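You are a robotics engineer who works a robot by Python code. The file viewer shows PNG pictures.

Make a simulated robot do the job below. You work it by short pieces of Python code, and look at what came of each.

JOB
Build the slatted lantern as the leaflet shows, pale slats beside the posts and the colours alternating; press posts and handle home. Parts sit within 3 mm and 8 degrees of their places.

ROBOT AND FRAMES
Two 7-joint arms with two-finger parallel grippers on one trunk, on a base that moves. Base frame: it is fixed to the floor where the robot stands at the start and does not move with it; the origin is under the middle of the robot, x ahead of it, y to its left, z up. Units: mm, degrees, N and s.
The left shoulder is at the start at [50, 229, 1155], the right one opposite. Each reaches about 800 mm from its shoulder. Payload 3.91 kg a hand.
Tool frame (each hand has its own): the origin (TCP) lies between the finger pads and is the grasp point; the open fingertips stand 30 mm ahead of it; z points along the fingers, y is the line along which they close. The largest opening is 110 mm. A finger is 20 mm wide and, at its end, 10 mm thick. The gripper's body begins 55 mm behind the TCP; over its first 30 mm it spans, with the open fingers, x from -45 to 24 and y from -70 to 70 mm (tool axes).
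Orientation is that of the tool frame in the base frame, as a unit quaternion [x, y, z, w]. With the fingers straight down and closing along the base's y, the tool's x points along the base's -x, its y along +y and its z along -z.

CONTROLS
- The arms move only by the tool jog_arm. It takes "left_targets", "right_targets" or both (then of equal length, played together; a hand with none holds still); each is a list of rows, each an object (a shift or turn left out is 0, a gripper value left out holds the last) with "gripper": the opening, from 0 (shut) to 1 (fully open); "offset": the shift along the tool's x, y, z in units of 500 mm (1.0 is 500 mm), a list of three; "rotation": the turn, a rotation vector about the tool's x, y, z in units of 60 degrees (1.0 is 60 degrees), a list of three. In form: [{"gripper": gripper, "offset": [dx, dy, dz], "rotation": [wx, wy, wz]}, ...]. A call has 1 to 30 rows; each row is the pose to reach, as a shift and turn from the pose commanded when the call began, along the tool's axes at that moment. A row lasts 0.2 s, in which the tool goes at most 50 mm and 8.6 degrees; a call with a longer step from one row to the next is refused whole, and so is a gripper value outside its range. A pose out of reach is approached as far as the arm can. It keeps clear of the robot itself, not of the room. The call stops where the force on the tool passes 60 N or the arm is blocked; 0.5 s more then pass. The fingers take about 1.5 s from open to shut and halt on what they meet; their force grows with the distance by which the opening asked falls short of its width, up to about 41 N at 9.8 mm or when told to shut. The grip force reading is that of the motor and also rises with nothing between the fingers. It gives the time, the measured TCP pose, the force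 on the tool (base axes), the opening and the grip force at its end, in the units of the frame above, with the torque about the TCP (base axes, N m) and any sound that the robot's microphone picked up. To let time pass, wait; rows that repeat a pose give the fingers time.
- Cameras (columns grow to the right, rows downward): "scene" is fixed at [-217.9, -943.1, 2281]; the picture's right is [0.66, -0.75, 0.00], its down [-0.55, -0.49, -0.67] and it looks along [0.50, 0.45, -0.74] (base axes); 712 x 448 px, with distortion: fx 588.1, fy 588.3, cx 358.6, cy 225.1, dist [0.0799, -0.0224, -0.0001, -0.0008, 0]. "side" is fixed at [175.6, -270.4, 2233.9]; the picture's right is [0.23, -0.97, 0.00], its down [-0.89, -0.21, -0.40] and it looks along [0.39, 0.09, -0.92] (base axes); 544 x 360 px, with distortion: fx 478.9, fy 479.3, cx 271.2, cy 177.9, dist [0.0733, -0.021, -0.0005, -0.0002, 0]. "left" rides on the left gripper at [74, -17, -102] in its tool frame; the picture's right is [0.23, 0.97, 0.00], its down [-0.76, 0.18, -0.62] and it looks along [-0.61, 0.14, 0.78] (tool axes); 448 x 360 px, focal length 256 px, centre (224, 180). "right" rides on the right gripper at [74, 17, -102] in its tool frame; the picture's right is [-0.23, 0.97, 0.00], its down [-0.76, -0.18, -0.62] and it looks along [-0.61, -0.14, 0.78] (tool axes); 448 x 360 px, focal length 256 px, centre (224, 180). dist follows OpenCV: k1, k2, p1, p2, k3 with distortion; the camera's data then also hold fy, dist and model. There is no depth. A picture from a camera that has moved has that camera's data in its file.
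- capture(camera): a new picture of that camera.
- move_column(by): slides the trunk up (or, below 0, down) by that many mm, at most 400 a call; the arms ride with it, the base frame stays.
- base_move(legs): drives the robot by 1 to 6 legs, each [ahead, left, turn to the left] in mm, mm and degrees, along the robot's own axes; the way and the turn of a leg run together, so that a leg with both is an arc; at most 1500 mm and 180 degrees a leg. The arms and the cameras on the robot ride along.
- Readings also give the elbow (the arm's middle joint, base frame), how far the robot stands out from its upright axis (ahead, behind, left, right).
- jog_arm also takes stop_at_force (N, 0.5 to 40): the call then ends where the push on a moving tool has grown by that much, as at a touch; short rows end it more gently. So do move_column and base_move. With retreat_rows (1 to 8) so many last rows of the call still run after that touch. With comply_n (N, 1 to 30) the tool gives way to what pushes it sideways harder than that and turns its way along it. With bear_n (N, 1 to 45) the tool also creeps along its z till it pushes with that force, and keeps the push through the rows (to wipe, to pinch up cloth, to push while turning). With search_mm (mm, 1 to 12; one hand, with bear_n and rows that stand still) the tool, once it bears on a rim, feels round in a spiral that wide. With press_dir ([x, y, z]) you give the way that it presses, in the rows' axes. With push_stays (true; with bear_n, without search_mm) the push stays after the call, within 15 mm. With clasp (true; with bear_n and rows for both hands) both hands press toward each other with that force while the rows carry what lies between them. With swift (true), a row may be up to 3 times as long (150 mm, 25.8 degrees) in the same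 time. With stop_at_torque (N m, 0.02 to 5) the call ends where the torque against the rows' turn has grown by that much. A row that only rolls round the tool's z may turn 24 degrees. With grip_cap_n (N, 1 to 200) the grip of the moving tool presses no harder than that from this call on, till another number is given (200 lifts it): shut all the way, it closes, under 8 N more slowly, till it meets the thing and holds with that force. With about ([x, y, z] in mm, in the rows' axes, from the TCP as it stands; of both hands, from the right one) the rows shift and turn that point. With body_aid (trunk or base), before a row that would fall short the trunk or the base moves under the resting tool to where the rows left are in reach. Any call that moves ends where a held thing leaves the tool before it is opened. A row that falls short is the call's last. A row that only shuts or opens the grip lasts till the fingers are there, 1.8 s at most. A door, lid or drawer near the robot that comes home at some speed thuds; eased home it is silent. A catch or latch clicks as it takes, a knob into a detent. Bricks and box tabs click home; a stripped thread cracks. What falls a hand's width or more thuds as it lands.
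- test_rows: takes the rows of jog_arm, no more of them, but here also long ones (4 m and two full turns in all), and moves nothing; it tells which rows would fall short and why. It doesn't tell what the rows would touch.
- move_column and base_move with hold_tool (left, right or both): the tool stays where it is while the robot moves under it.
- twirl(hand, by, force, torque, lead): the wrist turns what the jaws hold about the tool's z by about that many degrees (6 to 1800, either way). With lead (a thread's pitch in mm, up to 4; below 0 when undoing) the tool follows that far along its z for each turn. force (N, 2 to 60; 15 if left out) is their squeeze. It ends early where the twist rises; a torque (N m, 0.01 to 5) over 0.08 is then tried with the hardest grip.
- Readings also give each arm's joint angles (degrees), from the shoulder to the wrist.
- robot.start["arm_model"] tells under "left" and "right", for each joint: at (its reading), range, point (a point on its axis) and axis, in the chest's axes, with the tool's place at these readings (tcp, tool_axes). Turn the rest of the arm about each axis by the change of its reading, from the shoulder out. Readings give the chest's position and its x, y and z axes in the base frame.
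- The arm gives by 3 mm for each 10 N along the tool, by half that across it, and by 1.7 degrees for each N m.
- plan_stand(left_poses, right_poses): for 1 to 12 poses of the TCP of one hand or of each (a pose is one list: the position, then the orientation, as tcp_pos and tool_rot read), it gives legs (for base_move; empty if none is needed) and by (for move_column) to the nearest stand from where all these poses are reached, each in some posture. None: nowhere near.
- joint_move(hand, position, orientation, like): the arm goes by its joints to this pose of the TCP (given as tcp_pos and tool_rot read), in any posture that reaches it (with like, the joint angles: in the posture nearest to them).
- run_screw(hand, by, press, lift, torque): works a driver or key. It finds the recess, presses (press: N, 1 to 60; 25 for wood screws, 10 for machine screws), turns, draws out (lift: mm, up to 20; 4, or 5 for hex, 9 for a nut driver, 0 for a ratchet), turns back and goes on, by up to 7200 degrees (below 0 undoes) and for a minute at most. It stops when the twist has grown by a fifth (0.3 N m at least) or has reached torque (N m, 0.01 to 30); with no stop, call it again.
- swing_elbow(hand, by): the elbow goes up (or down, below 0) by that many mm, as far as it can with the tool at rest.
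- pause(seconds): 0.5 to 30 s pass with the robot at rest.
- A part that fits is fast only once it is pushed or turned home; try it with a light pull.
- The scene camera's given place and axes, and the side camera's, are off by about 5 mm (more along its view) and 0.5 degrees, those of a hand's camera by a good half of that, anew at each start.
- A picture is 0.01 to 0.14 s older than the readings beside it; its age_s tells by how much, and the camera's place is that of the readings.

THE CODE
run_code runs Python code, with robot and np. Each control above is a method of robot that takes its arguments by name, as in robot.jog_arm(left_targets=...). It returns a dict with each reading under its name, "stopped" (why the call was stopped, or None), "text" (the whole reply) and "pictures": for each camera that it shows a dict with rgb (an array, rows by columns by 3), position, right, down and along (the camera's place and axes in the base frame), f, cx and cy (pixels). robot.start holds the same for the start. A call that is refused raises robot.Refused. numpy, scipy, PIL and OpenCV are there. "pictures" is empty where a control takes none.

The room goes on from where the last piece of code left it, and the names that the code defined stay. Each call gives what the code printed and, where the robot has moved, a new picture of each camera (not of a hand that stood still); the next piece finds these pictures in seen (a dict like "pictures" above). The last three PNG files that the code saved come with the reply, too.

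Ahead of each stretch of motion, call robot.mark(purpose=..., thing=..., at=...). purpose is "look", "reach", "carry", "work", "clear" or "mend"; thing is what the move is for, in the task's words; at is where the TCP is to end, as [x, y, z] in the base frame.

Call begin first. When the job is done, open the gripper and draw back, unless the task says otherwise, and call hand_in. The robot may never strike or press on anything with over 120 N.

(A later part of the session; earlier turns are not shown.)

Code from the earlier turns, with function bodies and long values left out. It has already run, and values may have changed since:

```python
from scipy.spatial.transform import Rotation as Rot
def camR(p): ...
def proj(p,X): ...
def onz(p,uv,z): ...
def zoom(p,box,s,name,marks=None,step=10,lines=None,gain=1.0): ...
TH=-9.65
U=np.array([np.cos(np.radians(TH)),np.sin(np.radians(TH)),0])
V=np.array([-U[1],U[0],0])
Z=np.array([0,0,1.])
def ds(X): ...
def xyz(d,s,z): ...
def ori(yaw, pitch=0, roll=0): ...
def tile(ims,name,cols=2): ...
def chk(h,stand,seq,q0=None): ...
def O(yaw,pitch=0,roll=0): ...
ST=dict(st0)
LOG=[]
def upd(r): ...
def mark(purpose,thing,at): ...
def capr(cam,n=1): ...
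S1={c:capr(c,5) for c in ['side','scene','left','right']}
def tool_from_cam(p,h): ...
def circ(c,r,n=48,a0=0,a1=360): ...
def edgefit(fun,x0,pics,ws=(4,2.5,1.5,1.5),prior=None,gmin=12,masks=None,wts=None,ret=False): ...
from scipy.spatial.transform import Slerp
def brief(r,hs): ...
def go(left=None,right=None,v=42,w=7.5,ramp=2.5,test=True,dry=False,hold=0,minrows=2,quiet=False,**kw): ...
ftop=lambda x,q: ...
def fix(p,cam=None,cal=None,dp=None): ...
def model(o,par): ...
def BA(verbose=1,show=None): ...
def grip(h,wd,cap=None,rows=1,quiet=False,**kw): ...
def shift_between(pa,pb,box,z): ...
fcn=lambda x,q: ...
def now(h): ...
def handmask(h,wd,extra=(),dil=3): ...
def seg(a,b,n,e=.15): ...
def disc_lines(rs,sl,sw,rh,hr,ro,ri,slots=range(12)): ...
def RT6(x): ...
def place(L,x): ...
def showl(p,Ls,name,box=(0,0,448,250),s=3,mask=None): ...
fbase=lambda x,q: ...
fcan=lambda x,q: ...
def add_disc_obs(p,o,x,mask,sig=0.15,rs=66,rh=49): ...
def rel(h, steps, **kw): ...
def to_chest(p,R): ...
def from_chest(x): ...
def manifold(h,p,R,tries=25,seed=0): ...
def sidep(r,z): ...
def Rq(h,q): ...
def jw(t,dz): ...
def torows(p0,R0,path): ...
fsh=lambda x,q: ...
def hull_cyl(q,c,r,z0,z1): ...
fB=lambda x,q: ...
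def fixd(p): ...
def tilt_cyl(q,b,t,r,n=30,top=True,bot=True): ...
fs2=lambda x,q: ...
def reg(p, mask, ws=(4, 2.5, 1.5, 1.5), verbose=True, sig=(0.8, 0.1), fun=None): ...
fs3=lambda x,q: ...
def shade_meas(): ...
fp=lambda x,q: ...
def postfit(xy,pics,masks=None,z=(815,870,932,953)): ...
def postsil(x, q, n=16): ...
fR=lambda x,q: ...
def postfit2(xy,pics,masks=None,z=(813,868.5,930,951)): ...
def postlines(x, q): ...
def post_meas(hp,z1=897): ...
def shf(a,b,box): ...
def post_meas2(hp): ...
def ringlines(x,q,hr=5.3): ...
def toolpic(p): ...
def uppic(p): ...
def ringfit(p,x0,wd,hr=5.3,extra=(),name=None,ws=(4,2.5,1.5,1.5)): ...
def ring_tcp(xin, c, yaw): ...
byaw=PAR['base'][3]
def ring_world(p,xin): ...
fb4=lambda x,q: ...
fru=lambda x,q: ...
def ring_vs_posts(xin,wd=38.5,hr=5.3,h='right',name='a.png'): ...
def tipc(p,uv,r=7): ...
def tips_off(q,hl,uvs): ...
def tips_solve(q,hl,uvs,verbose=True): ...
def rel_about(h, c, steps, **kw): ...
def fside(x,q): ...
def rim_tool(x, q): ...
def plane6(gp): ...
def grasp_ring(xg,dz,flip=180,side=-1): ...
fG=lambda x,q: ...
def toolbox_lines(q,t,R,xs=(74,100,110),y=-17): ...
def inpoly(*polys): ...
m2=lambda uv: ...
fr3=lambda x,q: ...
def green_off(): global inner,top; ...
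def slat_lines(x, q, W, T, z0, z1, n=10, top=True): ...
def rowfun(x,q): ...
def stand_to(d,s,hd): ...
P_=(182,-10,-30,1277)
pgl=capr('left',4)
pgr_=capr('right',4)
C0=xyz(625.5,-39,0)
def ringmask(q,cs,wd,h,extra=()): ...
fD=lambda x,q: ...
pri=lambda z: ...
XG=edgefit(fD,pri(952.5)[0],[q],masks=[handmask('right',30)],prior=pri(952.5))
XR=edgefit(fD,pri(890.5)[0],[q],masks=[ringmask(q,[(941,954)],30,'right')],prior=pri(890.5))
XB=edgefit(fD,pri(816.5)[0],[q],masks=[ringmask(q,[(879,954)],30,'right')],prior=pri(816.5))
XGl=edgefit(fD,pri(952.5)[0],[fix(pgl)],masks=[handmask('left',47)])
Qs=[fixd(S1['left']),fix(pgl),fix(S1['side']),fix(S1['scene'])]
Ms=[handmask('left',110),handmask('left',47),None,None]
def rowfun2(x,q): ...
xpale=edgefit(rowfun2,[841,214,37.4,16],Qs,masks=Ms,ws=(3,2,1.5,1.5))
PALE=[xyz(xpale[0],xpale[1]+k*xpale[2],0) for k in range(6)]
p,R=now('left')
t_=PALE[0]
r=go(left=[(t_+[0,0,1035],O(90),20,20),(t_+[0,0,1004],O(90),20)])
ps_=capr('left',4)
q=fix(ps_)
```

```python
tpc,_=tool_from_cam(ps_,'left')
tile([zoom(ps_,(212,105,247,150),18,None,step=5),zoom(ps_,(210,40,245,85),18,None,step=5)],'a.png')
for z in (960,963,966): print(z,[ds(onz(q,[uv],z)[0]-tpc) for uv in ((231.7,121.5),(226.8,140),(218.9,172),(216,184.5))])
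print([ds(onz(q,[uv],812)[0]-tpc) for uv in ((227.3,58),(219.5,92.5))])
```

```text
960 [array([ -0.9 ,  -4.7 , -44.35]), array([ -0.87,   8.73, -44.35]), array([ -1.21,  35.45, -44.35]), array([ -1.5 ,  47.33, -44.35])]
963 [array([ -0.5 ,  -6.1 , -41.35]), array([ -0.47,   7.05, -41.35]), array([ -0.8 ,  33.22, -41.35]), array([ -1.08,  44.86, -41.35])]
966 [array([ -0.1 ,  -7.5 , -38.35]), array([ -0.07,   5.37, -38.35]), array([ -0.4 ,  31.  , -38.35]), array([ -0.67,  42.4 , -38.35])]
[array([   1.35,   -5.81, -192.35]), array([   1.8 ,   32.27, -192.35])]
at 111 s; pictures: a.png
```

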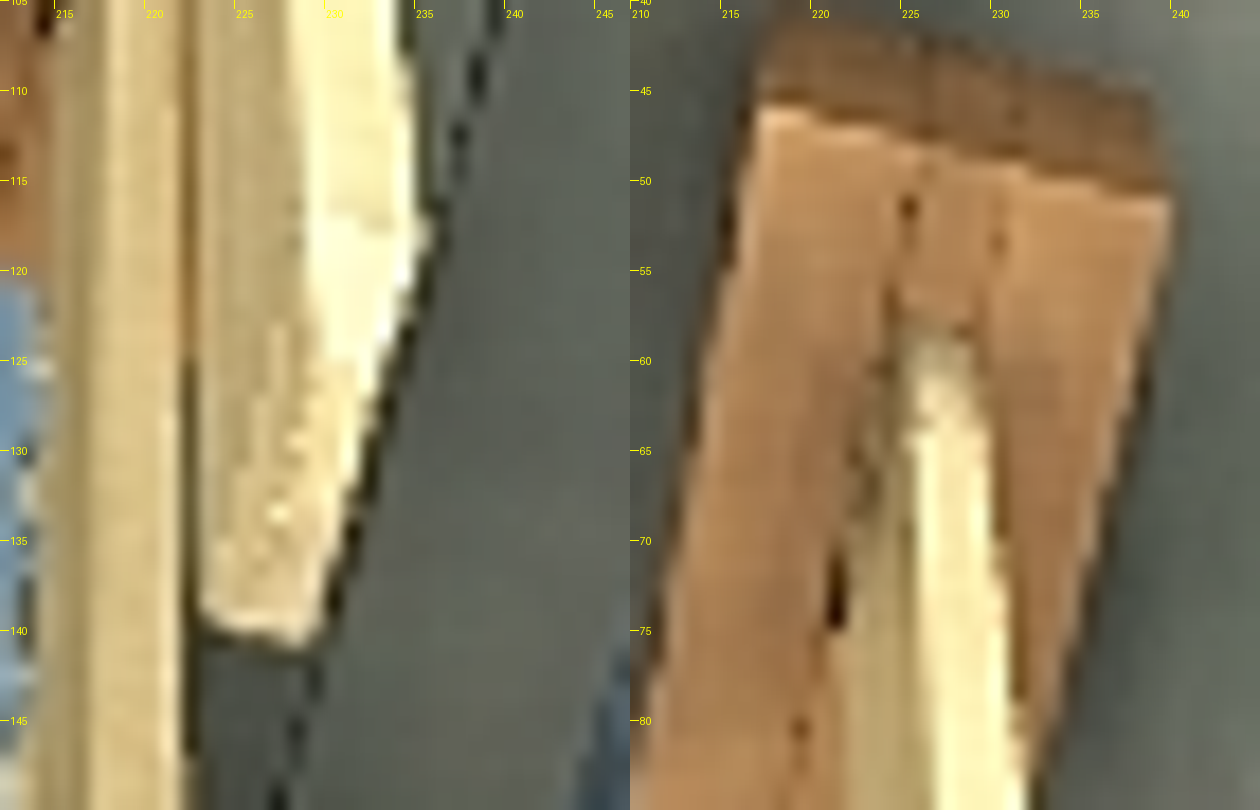

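```python
LC=xyz(624.9,-38.6,952.5); LY=80.5
def slot(phi): 
    a=np.radians(LY-90+phi); return LC+66*np.array([np.cos(a),np.sin(a),0])
def slot_ori(yaw): return ori(LY-90+yaw)
mark('reach','pale slat',PALE[0]+[0,0,975.5])
r=rel('left',[(-0.2*U+[0,0,975.5-tpc[2]],None,16)],v=16,ramp=1.5)
r=grip('left',0,200)
assert 1.5<ST['left_gripper_width']<5
pk=capr('left',3); zoom(pk,(195,40,260,190),8,'a.png')
```

```text
t=112.0 left dsz [840.29 212.68 976.04] ypr [90.03 -0.19 -0.08] F [-0.3, -0.2, -0.1] T [0.03, -0.01, 0.0] w 16.0 gf 0.0 q [95.7, 70.7, -121.2, 75.1, -81.1, 65.7, -57.4] elbow [ 598.  344. 1290.]
["left joints allow a turn about the tool's z of: [110.0, -230.0]"]
t=112.6 left dsz [840.37 212.79 975.93] ypr [90.04 -0.19 -0.17] F [-0.1, 0.3, 0.1] T [-0.02, -0.08, 0.01] w 2.8 gf 41.6 q [95.7, 70.8, -121.2, 75.1, -81.2, 65.6, -57.4] elbow [ 598.  344. 1290.]
["left joints allow a turn about the tool's z of: [110.0, -230.0]"]
at 113 s; pictures: scene, left, side, a.png
```

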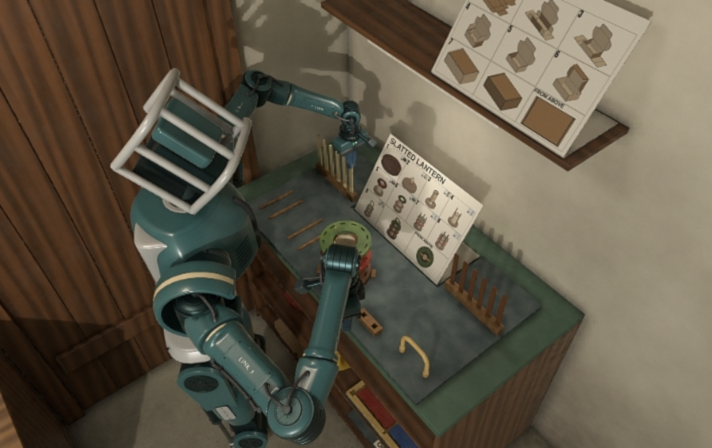

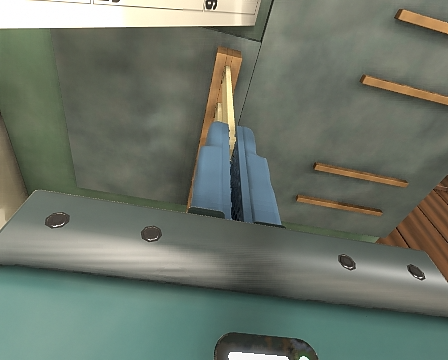

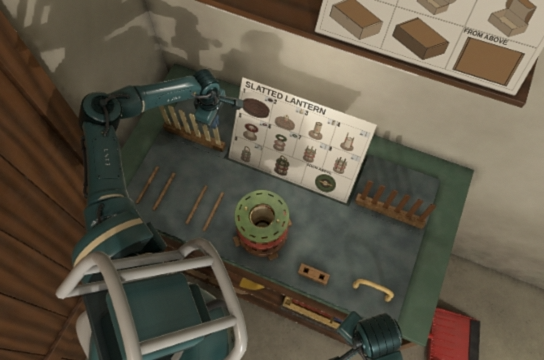

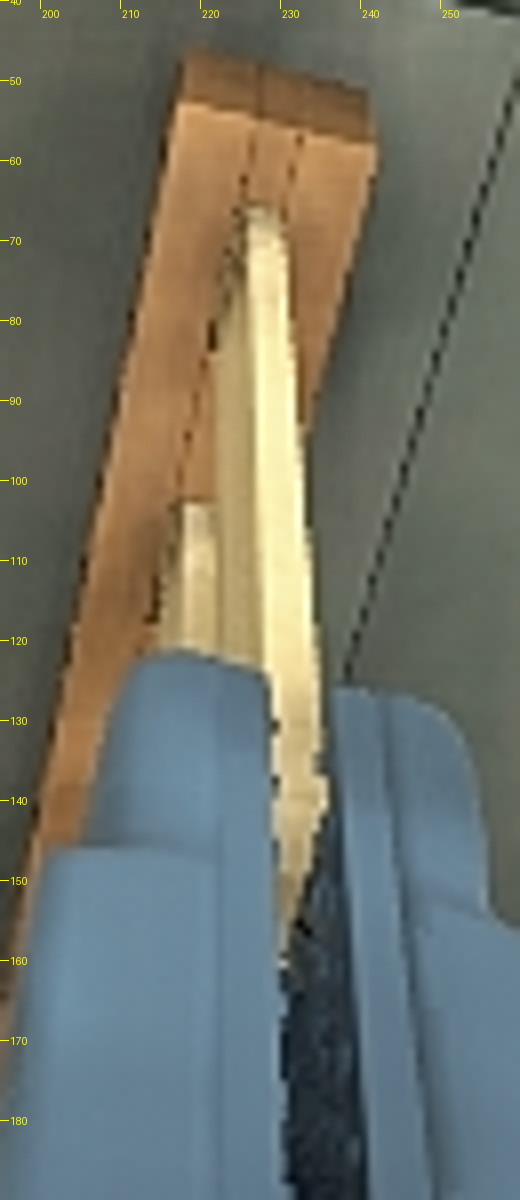

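```python
ZB=183.5   # TCP above the slat's foot
def carry_slat(h,phi,yaw,name,clear=38,final=5.0,via=None,corr=(0,0,0)):
    p,R=now(h); sl=slot(phi)+np.array(corr); Rt=slot_ori(yaw); zt=LC[2]+ZB
    mark('carry',name,sl+[0,0,ZB-148])
    dirv=(sl-p)*[1,1,0]; D=np.linalg.norm(dirv); dirv/=D
    S=Slerp([0,1],Rot.concatenate([R,Rt]))
    w=[(p+[0,0,42],None,None,16),(np.r_[(p+dirv*0.38*D-10*U)[:2],zt+clear],S(0.5),None,70),(np.r_[sl[:2],zt+clear],Rt,None,14),(np.r_[sl[:2],zt+final],Rt)]
    return go(**{h:w},v=40,w=7)
r=carry_slat('left',150,60,'pale slat')
pk=capr('left',4); q=fix(pk)
showl(q,fD([*LC,LY,0,0],q),'a.png',box=(60,0,330,190),s=4.5); zoom(pk,(205,40,250,95),18,'b.png',step=5)
```

```text
t=116.0 left dsz [ 566.86   -5.23 1141.89] ypr [60.21  0.29  0.13] F [-0.3, 0.1, -0.2] T [0.02, 0.01, -0.01] w 2.7 gf 40.5 q [118.0, 57.8, -109.5, 133.9, -76.1, 83.0, -16.4] elbow [ 618.  289. 1363.]
["left joints allow a turn about the tool's z of: [150.0, -190.0]"]
at 116 s; pictures: scene, left, side, a.png, b.png
```

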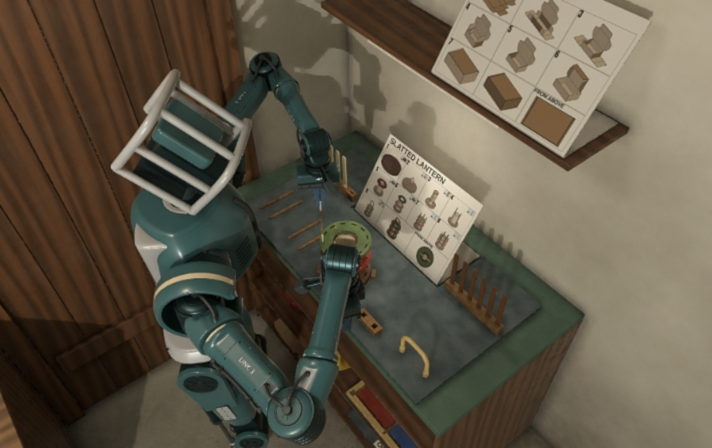

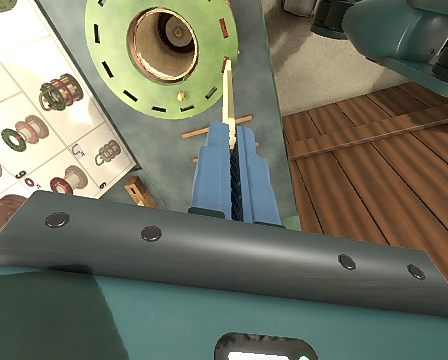

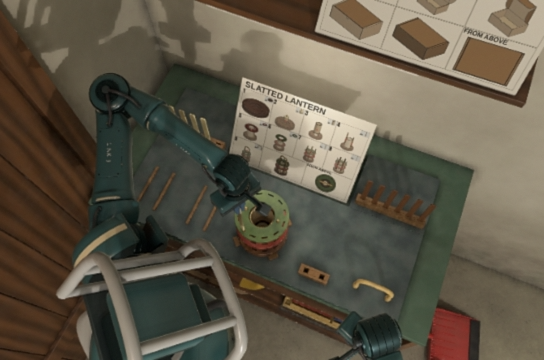

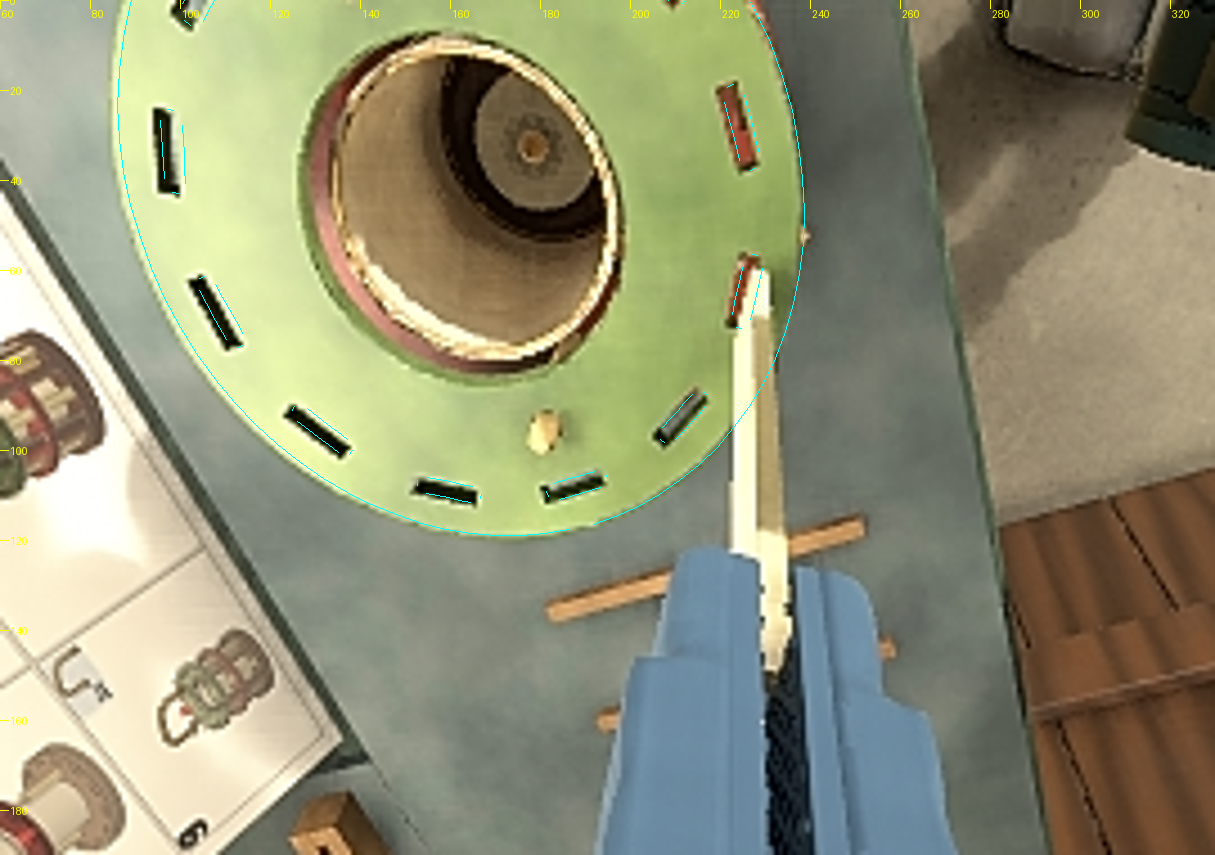

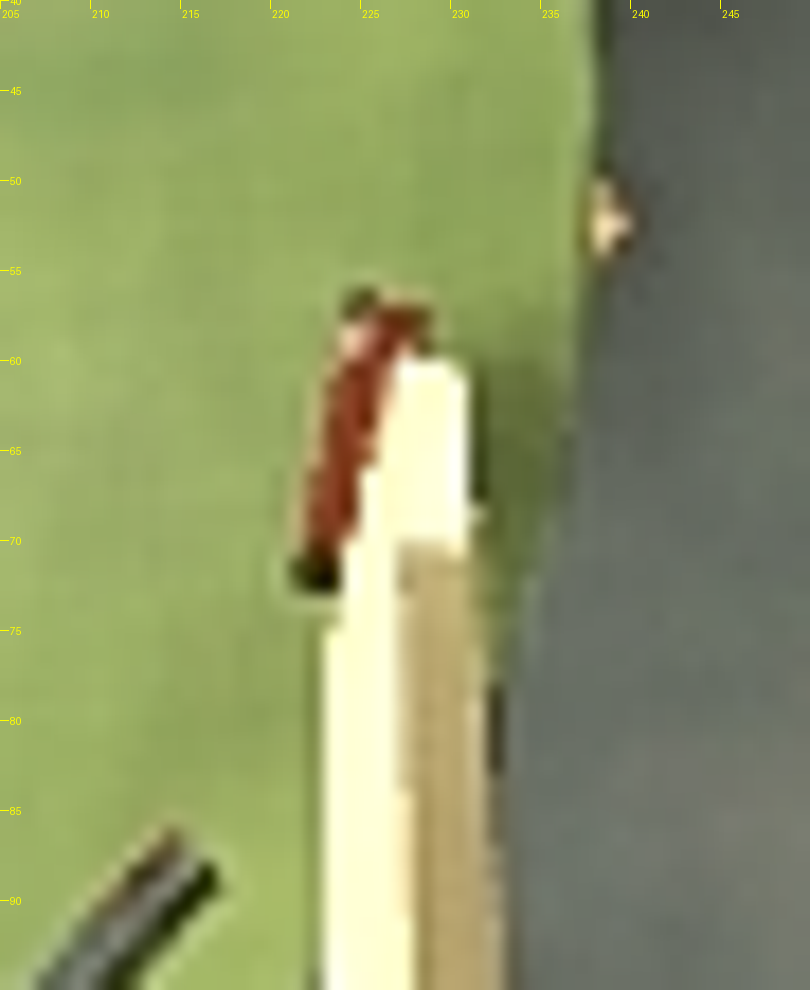

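```python
DONE=[]   # angles of slats already in
def slat_model(x,q,zb=None,zlo=None):
    # upright-tool frame; x: foot x, foot y, top x, top y, thickness
    zb=zb or ZB; a=np.array([x[0],x[1],-zb+4]); b=np.array([x[2],x[3],-11.5]); sg=1 if q['position'][1]>0 else -1; T=x[4]
    t0=0.02 if zlo is None else (zlo-a[2])/(b[2]-a[2]); tt=np.linspace(t0,0.72,22)[:,None]; c=a*(1-tt)+b*tt
    L=[c+[8,sg*T/2,0],c+[-8,-sg*T/2,0]]
    if zlo is None: L.append(seg(a+[-8,-T/2,0],a+[-8,T/2,0],4,.25))
    return L
def up2world(p):
    q=fix(p); u=uppic(p); Rw=Rot.from_matrix(camR(q).T@camR(u)); return np.array(q['position'])-Rw.apply(u['position']),Rw
def slat_meas(h,phi,name='a.png',inside=False,n=3,zb=None):
    zb=zb or ZB
    p=capr(h,n); q=fix(p); u=uppic(p); tw,Rw=up2world(p)
    W=lambda P: Rw.apply(P)+tw
    box=W(np.array([[a,b,c] for a in(-11,11) for b in(-4.5,4.5) for c in(-zb if not inside else LC[2]-tw[2],-20)]))
    ex=[proj(q,box)]+[hull_cyl(q,LC+sg*49*V,4.5,952,966) for sg in(-1,1)]
    for ph in DONE:
        c=slot(ph); er=(c-LC)/66; et=np.cross(Z,er); ex.append(proj(q,[c+a*er+b*et+[0,0,z] for a in(-3,3) for b in(-9,9) for z in(0,27)]))
    m=handmask(h,3,ex,dil=2)
    xg=edgefit(lambda x,q: place(disc_lines(66,16.8,4.6,49,0,77.5,37.4),x),[*LC,LY,0,0],[q],masks=[m],ws=(3.5,2,1.3,1.3),prior=([*LC,LY,0,0],[5,5,1.2,1,.5,.5]))
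    zlo=None if not inside else xg[2]-tw[2]+3
    f=lambda x,qq: slat_model(x,qq,zb,zlo)
    xs=edgefit(f,[0,0,0,0,3.8],[u],masks=[handmask(h,3,dil=1)],ws=(3,2,1.3,1.3),gmin=8,prior=([0,0,0,0,3.8],[3,3,1.0,.3,.5]))
    a=np.radians(xg[3]-90+phi); er=np.array([np.cos(a),np.sin(a),0]); et=np.cross(Z,er); sl=xg[:3]+66*er
    foot=W([xs[0],xs[1],-zb]); top=W([xs[2],xs[3],-11.5]); ax=(top-foot)/np.linalg.norm(top-foot)
    yawe=(np.degrees(np.arctan2(*Rw.apply([0,1,0])[[1,0]]))-np.degrees(a)+90)%180-90
    print('phi',phi,'foot-slot rad %.2f tan %.2f up %.1f | top-slot rad %.2f tan %.2f | yaw err %.2f | ring'%((foot-sl)@er,(foot-sl)@et,foot[2]-sl[2],(top-sl)@er,(top-sl)@et,yawe),ds(xg[:3]),xg[3:])
    if name:
        uv=proj(q,sl)[0]; bx=(int(uv[0])-35,int(uv[1])-25,int(uv[0])+35,int(uv[1])+75)
        showl(q,[W(l) for l in f(xs,u)]+place(disc_lines(66,16.8,4.6,49,0,77.5,0),xg),name,box=bx,s=9)
    return dict(foot=foot,top=top,sl=sl,er=er,et=et,yawe=yawe,xg=xg,xs=xs,tw=tw,Rw=Rw,p=p)
M=slat_meas('left',150)
```

```text
fit [610.49, -143.44, 953.87, 80.58, 0.13, 0.15] +- [0.1, 0.09, 0.34, 0.09, 0.22, 0.25] n [167] med 0.15
fit [0.07, -0.05, 0.23, -0.0, 4.1] +- [0.15, 0.12, 0.8, 0.22, 0.11] n [45] med 0.1
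phi 150 foot-slot rad 1.89 tan 0.18 up 6.4 | top-slot rad 1.56 tan -0.81 | yaw err -0.03 | ring [625.89 -39.08 953.87] [80.58  0.13  0.15]
at 116 s; pictures: a.png
```

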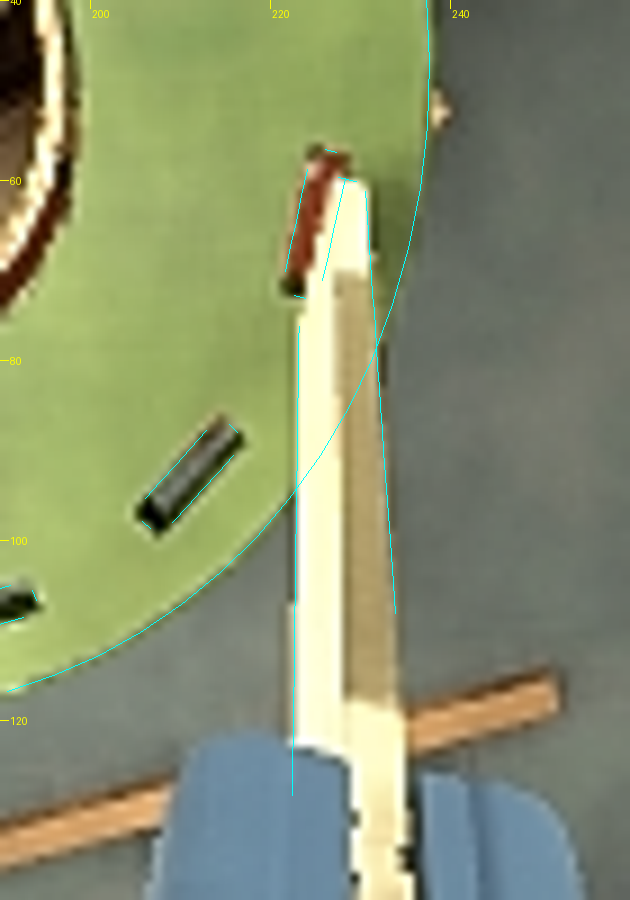

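```python
def slat_down(h,M,depth=151,gain=0.85,first=3.0,force=3,rot=0.6,**kw):
    p,R=now(h); e=(M['foot']-M['sl'])*[1,1,0]; up=M['foot'][2]-M['sl'][2]
    ax=M['top']-M['foot']; ax/=np.linalg.norm(ax); dR=Rot.from_rotvec(np.cross(ax,Z)*rot+Z*np.radians(-M['yawe'])*0.7)
    arm=M['tw']-M['foot']; sft=-gain*e+dR.apply(arm)-arm
    r=go(**{h:[(p+sft+[0,0,-min(first,max(up-2.5,0))],dR*R),(p+sft+[0,0,-(up+depth)],dR*R)]},v=7,ramp=1,stop_at_force=force,**kw)
    p2,_=now(h); print('foot below ring top: %.1f'%(p[2]-p2[2]-up)); return p[2]-p2[2]-up
dep=slat_down('left',M)
pk2=capr('left',3); zoom(pk2,(60,0,330,230),4,'a.png'); zoom(capr('scene',3),(305,205,390,300),9,'b.png',gain=1.5)
```

```text
t=123.2 left dsz [567.73  -5.1  985.76] ypr [60.15 -0.1  -0.04] F [0.0, -0.1, 0.1] T [-0.02, -0.01, 0.0] w 2.7 gf 40.6 q [98.2, 52.7, -123.1, 130.4, -104.1, 66.8, -10.0] elbow [ 641.  259. 1299.]
STOPPED stopped in row 24 (left hand): the force on the tool changed by as much as was asked; the commanded pose now lies on the row's line, as far along as the tool got
["left joints allow a turn about the tool's z of: [160.0, -180.0]", "stopped in row 24 (left hand): the force on the tool changed by as much as was asked; the commanded pose now lies on the row's line, as far along as the tool got"]
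foot below ring top: 149.7
at 123 s; pictures: scene, left, side, a.png, b.png
```

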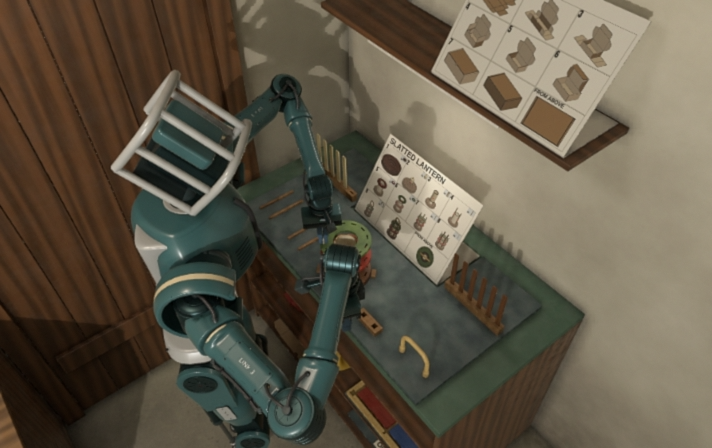

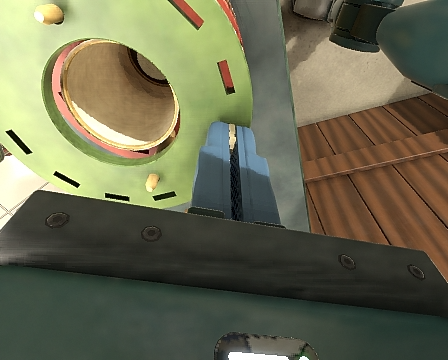

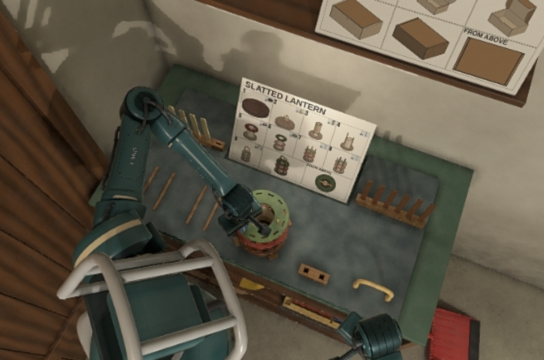

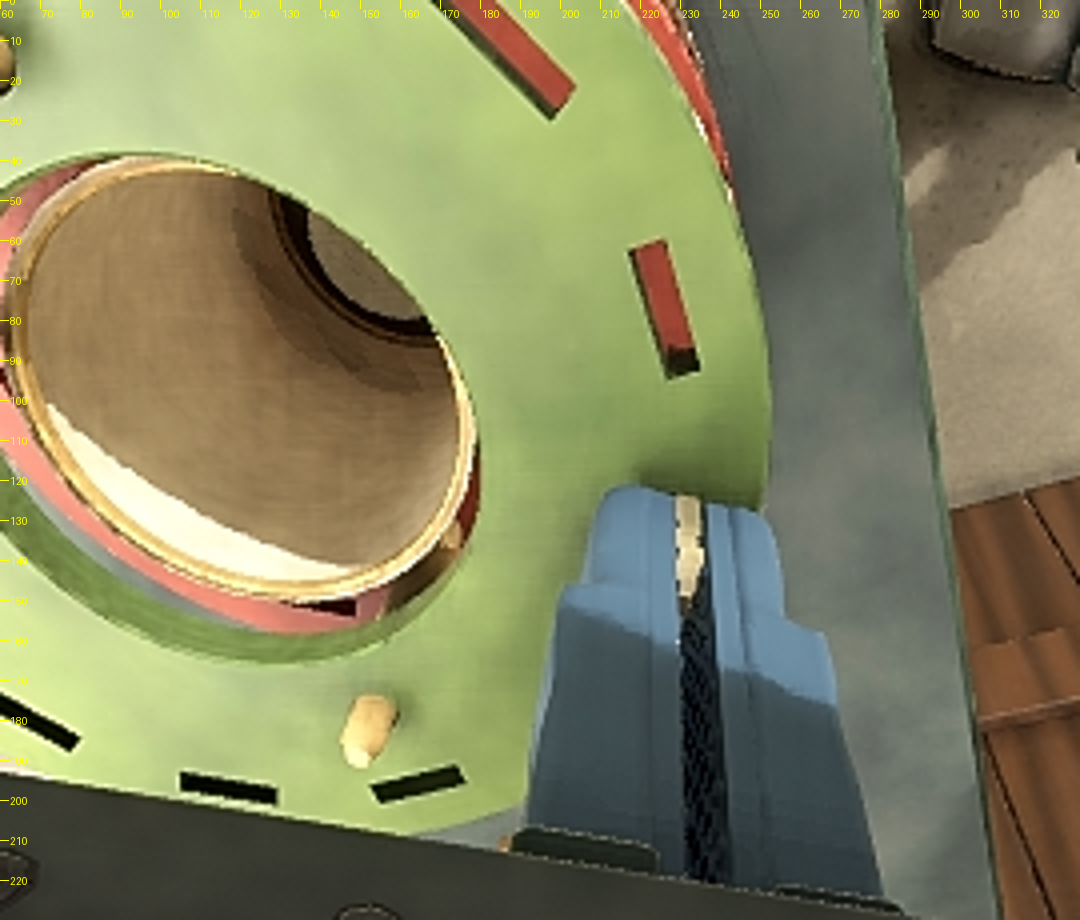

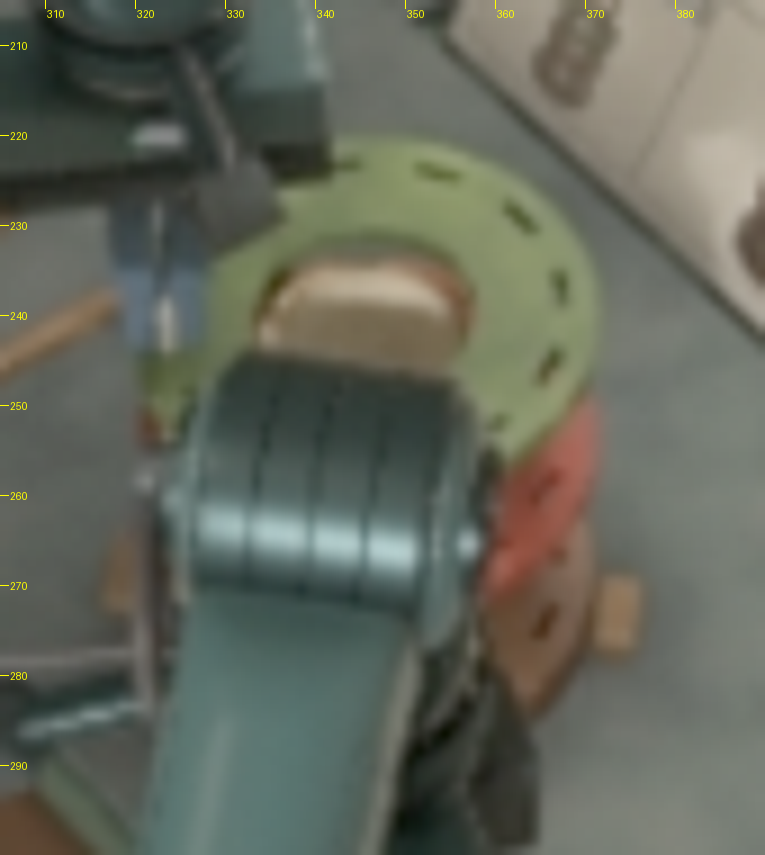

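```python
PALE=[xyz(840.2,212.9+k*37.4,0) for k in range(6)]
ZT=964.6
def release_and_hover(h,tgt,yaw,name,wd=12,lift=34):
    p,R=now(h); mark('clear',name,p+[0,0,lift])
    grip(h,wd,quiet=True)
    if tgt is None: return
    mark('reach',name,tgt+[0,0,ZT+11])
    Rt=O(yaw)
    return go(**{h:[(p+[0,0,lift+10],None,wd,12),(tgt+[0,0,1028],Rt,20,14),(tgt+[0,0,1003],Rt,20)]},v=44,w=7.5)
def hover_meas(h,name='a.png'):
    p=capr(h,3); u=uppic(p); tw,Rw=up2world(p); sg=1 if u['position'][1]>0 else -1
    zt=ZT-tw[2]
    def f(x,q):
        a=np.array([x[0],x[1]+x[2],815-tw[2]]); b=np.array([x[0],x[1],zt-4]); tt=np.linspace(.1,.97,22)[:,None]; c=a*(1-tt)+b*tt
        return [c+[-8,-sg*1.95,0],(c+[8,sg*1.95,0])[:8],seg(b+[8,-1.9,0],b+[8,1.9,0],4,.2),seg(b+[-8,-sg*1.95,0],b+[8,-sg*1.95,0],6,.15)]
    x,T=edgefit(f,[0,0,0],[u],masks=[handmask(h,20,dil=1)],ws=(3,2,1.3,1.3),gmin=8,prior=([0,0,0],[2,3,2]),ret=True)
    if name: showl(u,f(x,u),name,box=(195,40,260,160),s=7)
    return x,int(T[0][2].sum()),tw,Rw
def pick_slat(h,x,tw,Rw):
    d=Rw.apply([x[0],x[1]+0.5*x[2],0]); 
    rel(h,[([d[0],d[1],-8],None,20),([d[0],d[1],ZT+11.3-tw[2]],None,14)],v=16,ramp=1.5,quiet=True)
    r=grip(h,0,200); assert 1.5<ST[h+'_gripper_width']<5
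DONE.append(150)
r=release_and_hover('left',PALE[1],90,'pale slat')
hv=hover_meas('left'); print(hv[:2])
zoom(capr('side',3),(225,180,305,270),9,'b.png',gain=1.3)
```

```text
t=127.0 left dsz [ 841.66  249.9  1003.77] ypr [89.86 -0.02  0.07] F [0.8, -0.3, -0.2] T [0.01, -0.01, -0.03] w 19.6 gf 0.0 q [99.5, 75.9, -119.7, 74.9, -82.1, 71.0, -62.4] elbow [ 581.  367. 1289.]
["left joints allow a turn about the tool's z of: [110.0, -230.0]"]
fit [0.76, 1.3, -2.73] +- [0.15, 0.08, 0.22] n [40] med 0.17
(array([ 0.76,  1.3 , -2.73]), 40)
at 127 s; pictures: scene, left, side, a.png, b.png
```

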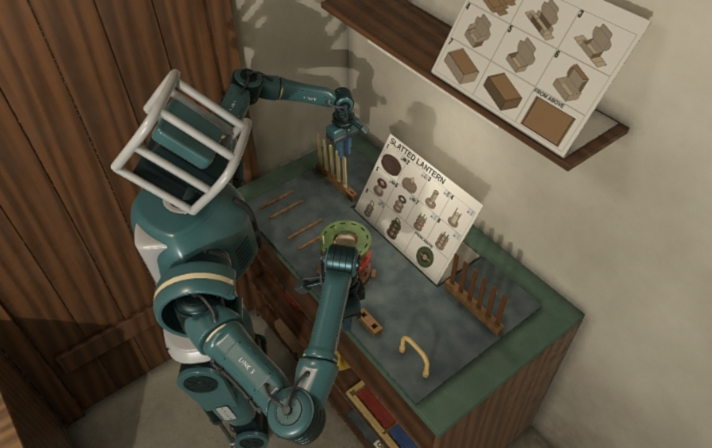

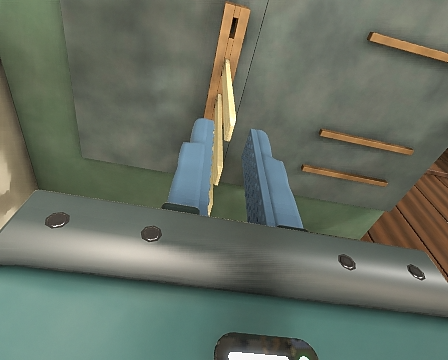

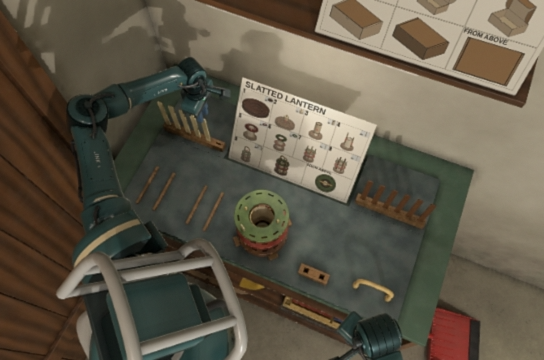

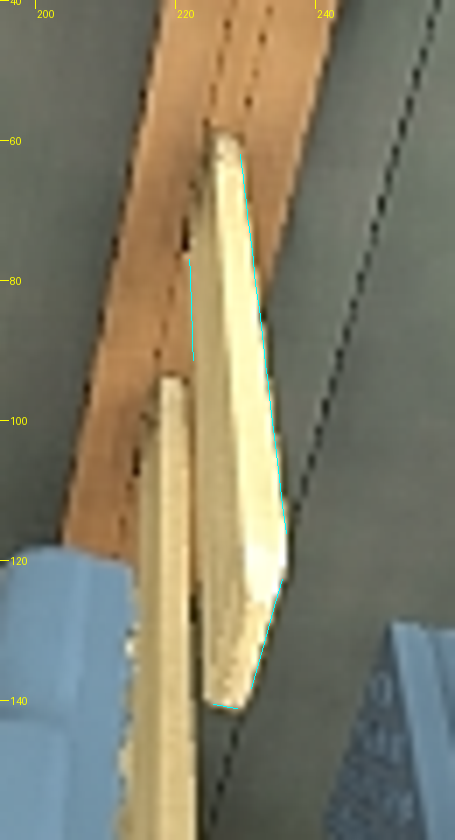

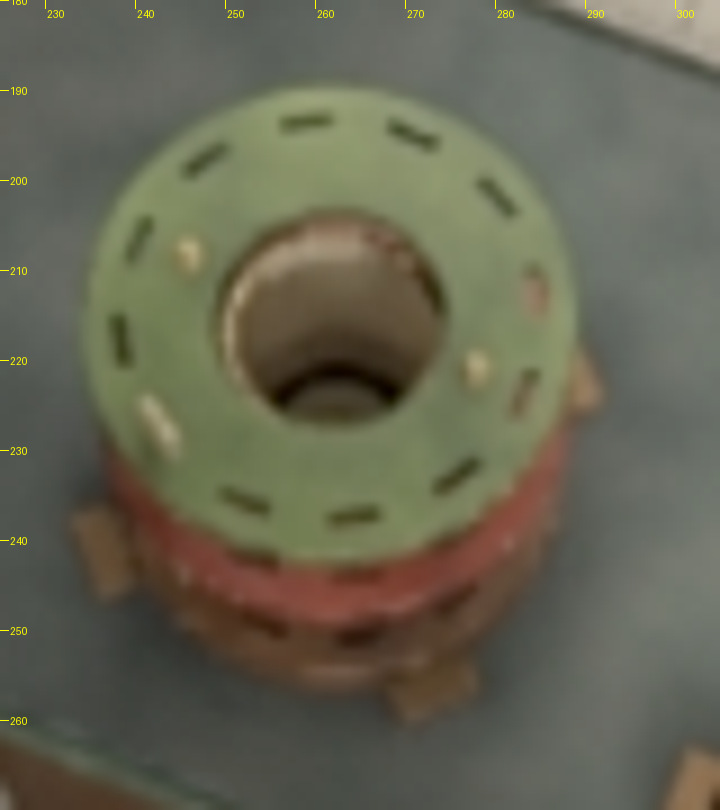

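```python
LC=xyz(625.3,-38.8,952.8)
pick_slat('left',hv[0],hv[2],hv[3])
r=carry_slat('left',210,120,'pale slat')
M=slat_meas('left',210)
```

```text
t=128.9 left dsz [842.17 249.71 974.69] ypr [89.86 -0.07  0.01] F [0.0, -0.6, 0.9] T [0.01, -0.05, -0.02] w 2.7 gf 40.9 q [95.1, 74.0, -120.2, 72.7, -80.6, 66.4, -63.2] elbow [ 588.  356. 1281.]
["left joints allow a turn about the tool's z of: [110.0, -230.0]"]
t=132.7 left dsz [ 568.58  -70.53 1141.01] ypr [120.22   0.07   0.28] F [0.7, 0.2, -0.1] T [-0.02, -0.03, 0.0] w 2.7 gf 41.3 q [114.0, 43.8, -106.5, 124.4, -75.4, 80.6, 47.8] elbow [ 640.  219. 1376.]
["left joints allow a turn about the tool's z of: [220.0, -140.0]"]
fit [610.79, -141.31, 953.26, 80.35, -0.24, 0.2] +- [0.08, 0.11, 0.35, 0.08, 0.24, 0.24] n [151] med 0.12
fit [1.15, 0.19, 0.21, -0.01, 4.15] +- [0.15, 0.12, 0.8, 0.23, 0.11] n [45] med 0.09
phi 210 foot-slot rad 1.43 tan -0.93 up 5.4 | top-slot rad 0.48 tan -0.13 | yaw err 0.23 | ring [625.84 -36.92 953.26] [80.35 -0.24  0.2 ]
at 133 s; pictures: scene, left, side, a.png
```

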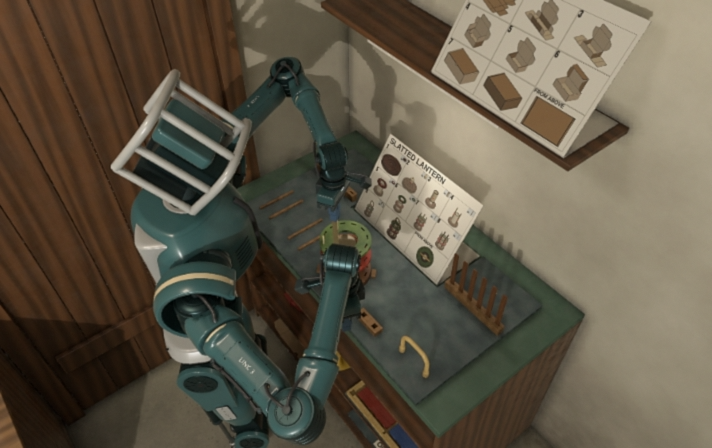

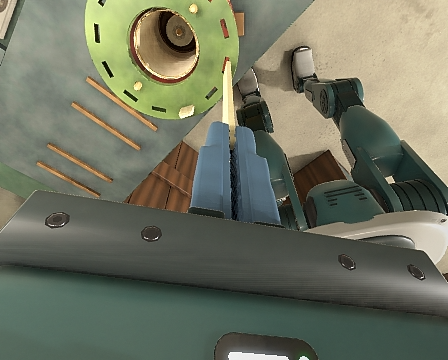

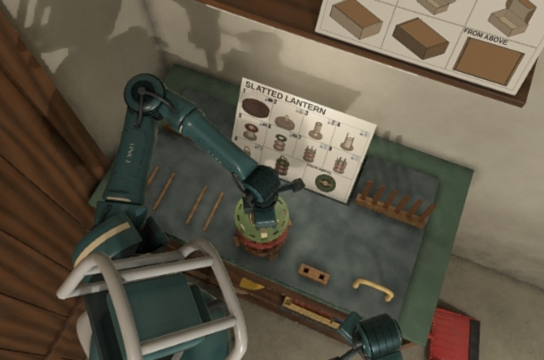

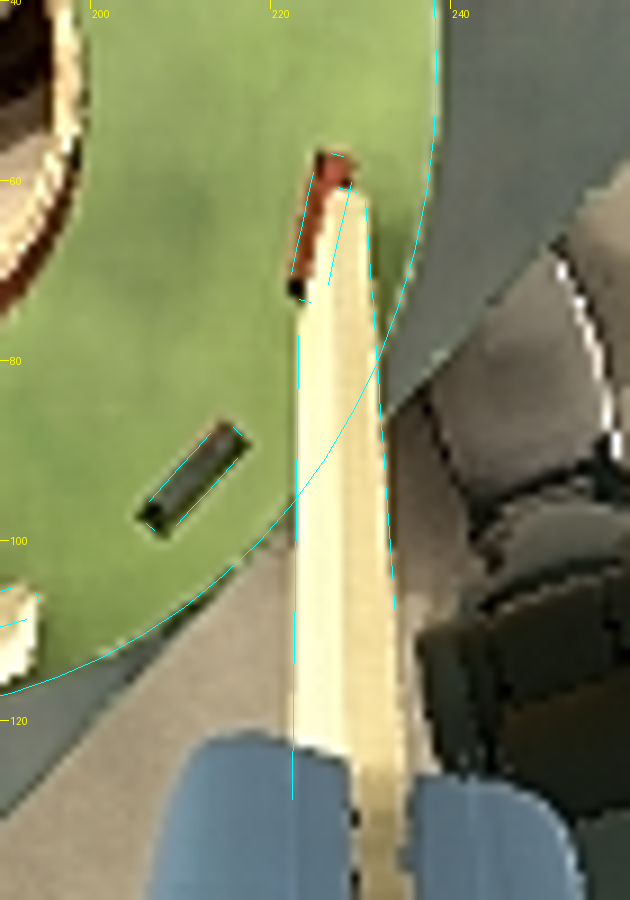

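```python
dep=slat_down('left',M,depth=153)
def seat_meas(h,name='a.png'):
    p=capr(h,2); q=fix(p); tw,Rw=up2world(p)
    ex=[hull_cyl(q,LC+sg*49*V,4.5,952,966) for sg in(-1,1)]
    for ph in DONE:
        c=slot(ph); er=(c-LC)/66; et=np.cross(Z,er); ex.append(proj(q,[c+a*er+b*et+[0,0,z] for a in(-3,3) for b in(-9,9) for z in(0,27)]))
    xg=edgefit(lambda x,q: place(disc_lines(66,16.8,4.6,49,0,77.5,37.4),x),[*LC,LY,0,0],[q],masks=[handmask(h,3,ex)],ws=(4,2,1.3,1.3),prior=([*LC,LY,0,0],[5,5,2,1,.5,.5]))
    print('ring',ds(xg[:3]),xg[3:],'fingertips above ring %.1f'%(tw[2]-30-xg[2]))
    if name: zoom(p,(150,60,320,210),5,name)
seat_meas('left')
```

```text
t=136.4 left dsz [ 569.12  -69.72 1073.14] ypr [120.06   0.22   0.14] F [-0.9, -0.9, 0.2] T [-0.1, 0.12, -0.05] w 2.7 gf 40.9 q [107.0, 42.7, -112.8, 125.2, -86.2, 73.6, 50.2] elbow [ 649.  210. 1346.]
STOPPED stopped in row 12 (left hand): the force on the tool changed by as much as was asked; the commanded pose now lies on the row's line, as far along as the tool got
["left joints allow a turn about the tool's z of: [220.0, -120.0]", "stopped in row 12 (left hand): the force on the tool changed by as much as was asked; the commanded pose now lies on the row's line, as far along as the tool got"]
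foot below ring top: 62.5
fit [610.31, -140.62, 954.62, 80.48, -1.6, -6.46] +- [0.07, 0.07, 0.21, 0.07, 0.16, 0.2] n [172] med 0.18
ring [625.25 -36.33 954.62] [80.48 -1.6  -6.46] fingertips above ring 89.9
at 136 s; pictures: scene, left, side, a.png
```

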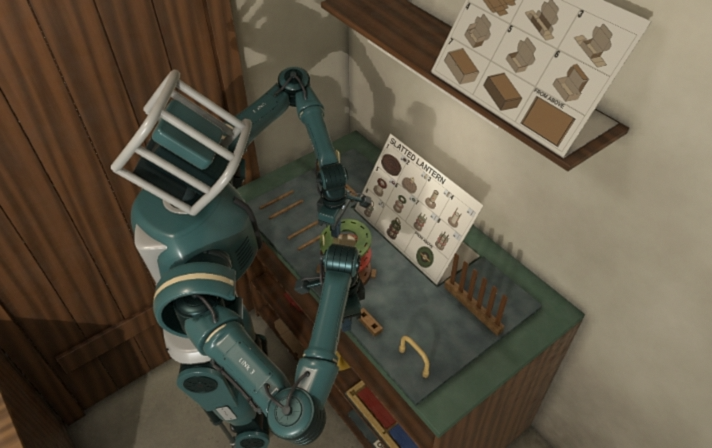

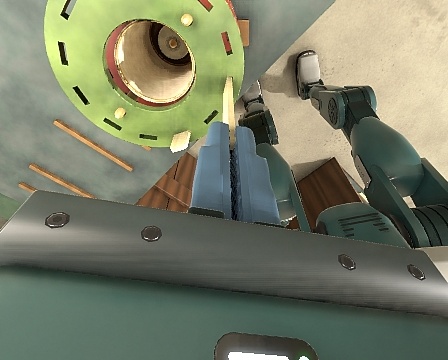

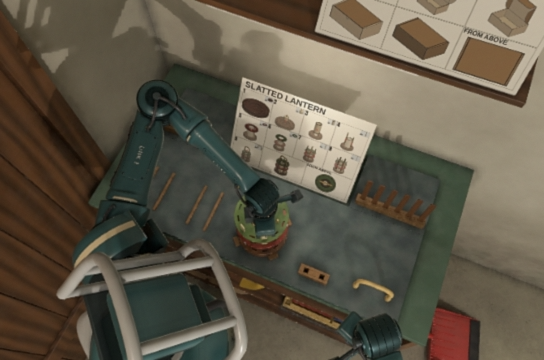

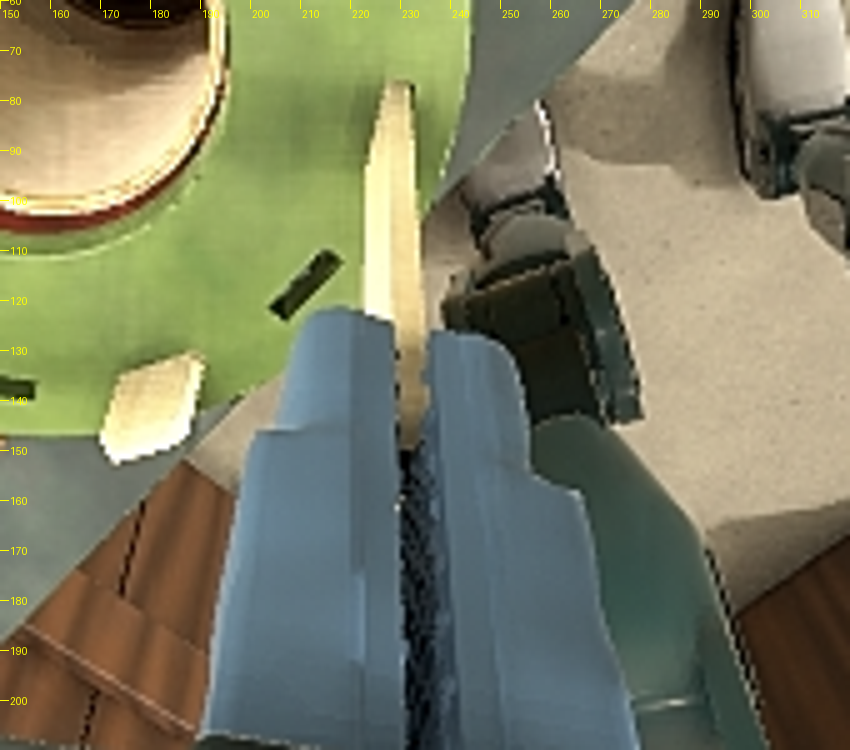

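```python
s6=capr('side',5); c6=capr('scene',5); l6=capr('left',4); r6=capr('right',4)
def lant(q): return [circ([*LC[:2],z],77.5,72) for z in (952.8,890.8,816.6)]
tile([showl(fix(s6),[],None,box=(225,180,305,270),s=9),showl(fix(s6),lant(0),None,box=(225,180,305,270),s=9)],'a.png')
tile([showl(fix(c6),[],None,box=(305,210,385,300),s=9),showl(fix(c6),lant(0),None,box=(305,210,385,300),s=9)],'b.png')
showl(fix(l6),lant(0),'c.png',box=(30,0,290,170),s=5)
for L in LOG[-1:]: print(L['text'])
```

```text
time: 136.4
left_tcp_pos: [548.8, -164.7, 1071.8]
left_tool_rot: [0.821, -0.571, 0.001, 0.002]
left_contact_force: [-0.9, -0.9, 0.2]
left_wrist_torque: [-0.1, 0.12, -0.05]
left_gripper_width: 2.7
left_grasp_force: 40.9
left_joint angles: [107.0, 42.7, -112.8, 125.2, -86.2, 73.6, 50.2]
left_elbow: [675.1, 98.0, 1345.7]
right_tcp_pos: [302.9, -429.3, 1183.7]
right_tool_rot: [0.262, 0.965, 0.001, 0.0]
right_contact_force: [-0.1, 0.3, -1.2]
right_wrist_torque: [0.01, -0.04, 0.02]
right_gripper_width: 29.7
right_grasp_force: 0.0
right_joint angles: [90.4, 58.4, -70.3, 127.9, -77.1, 105.4, -118.5]
right_elbow: [48.6, -564.0, 1288.7]
left joints allow a turn about the tool's z of: [220.0, -120.0]
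trunk travel left (down, up): [-501.0, 2.0]
robot x, y, heading: [177.3, -53.0, -40.3]
stands out: [452.0, 295.0, 493.0, 547.0]
chest position: [184.4, -46.8, 1280.5]
chest axes: [[0.7627, -0.6468, 0.0002], [0.6468, 0.7627, 0.0002], [-0.0003, -0.0001, 1.0]]
stopped in row 12 (left hand): the force on the tool changed by as much as was asked; the commanded pose now lies on the row's line, as far along as the tool got
at 136 s; pictures: a.png, b.png, c.png
```

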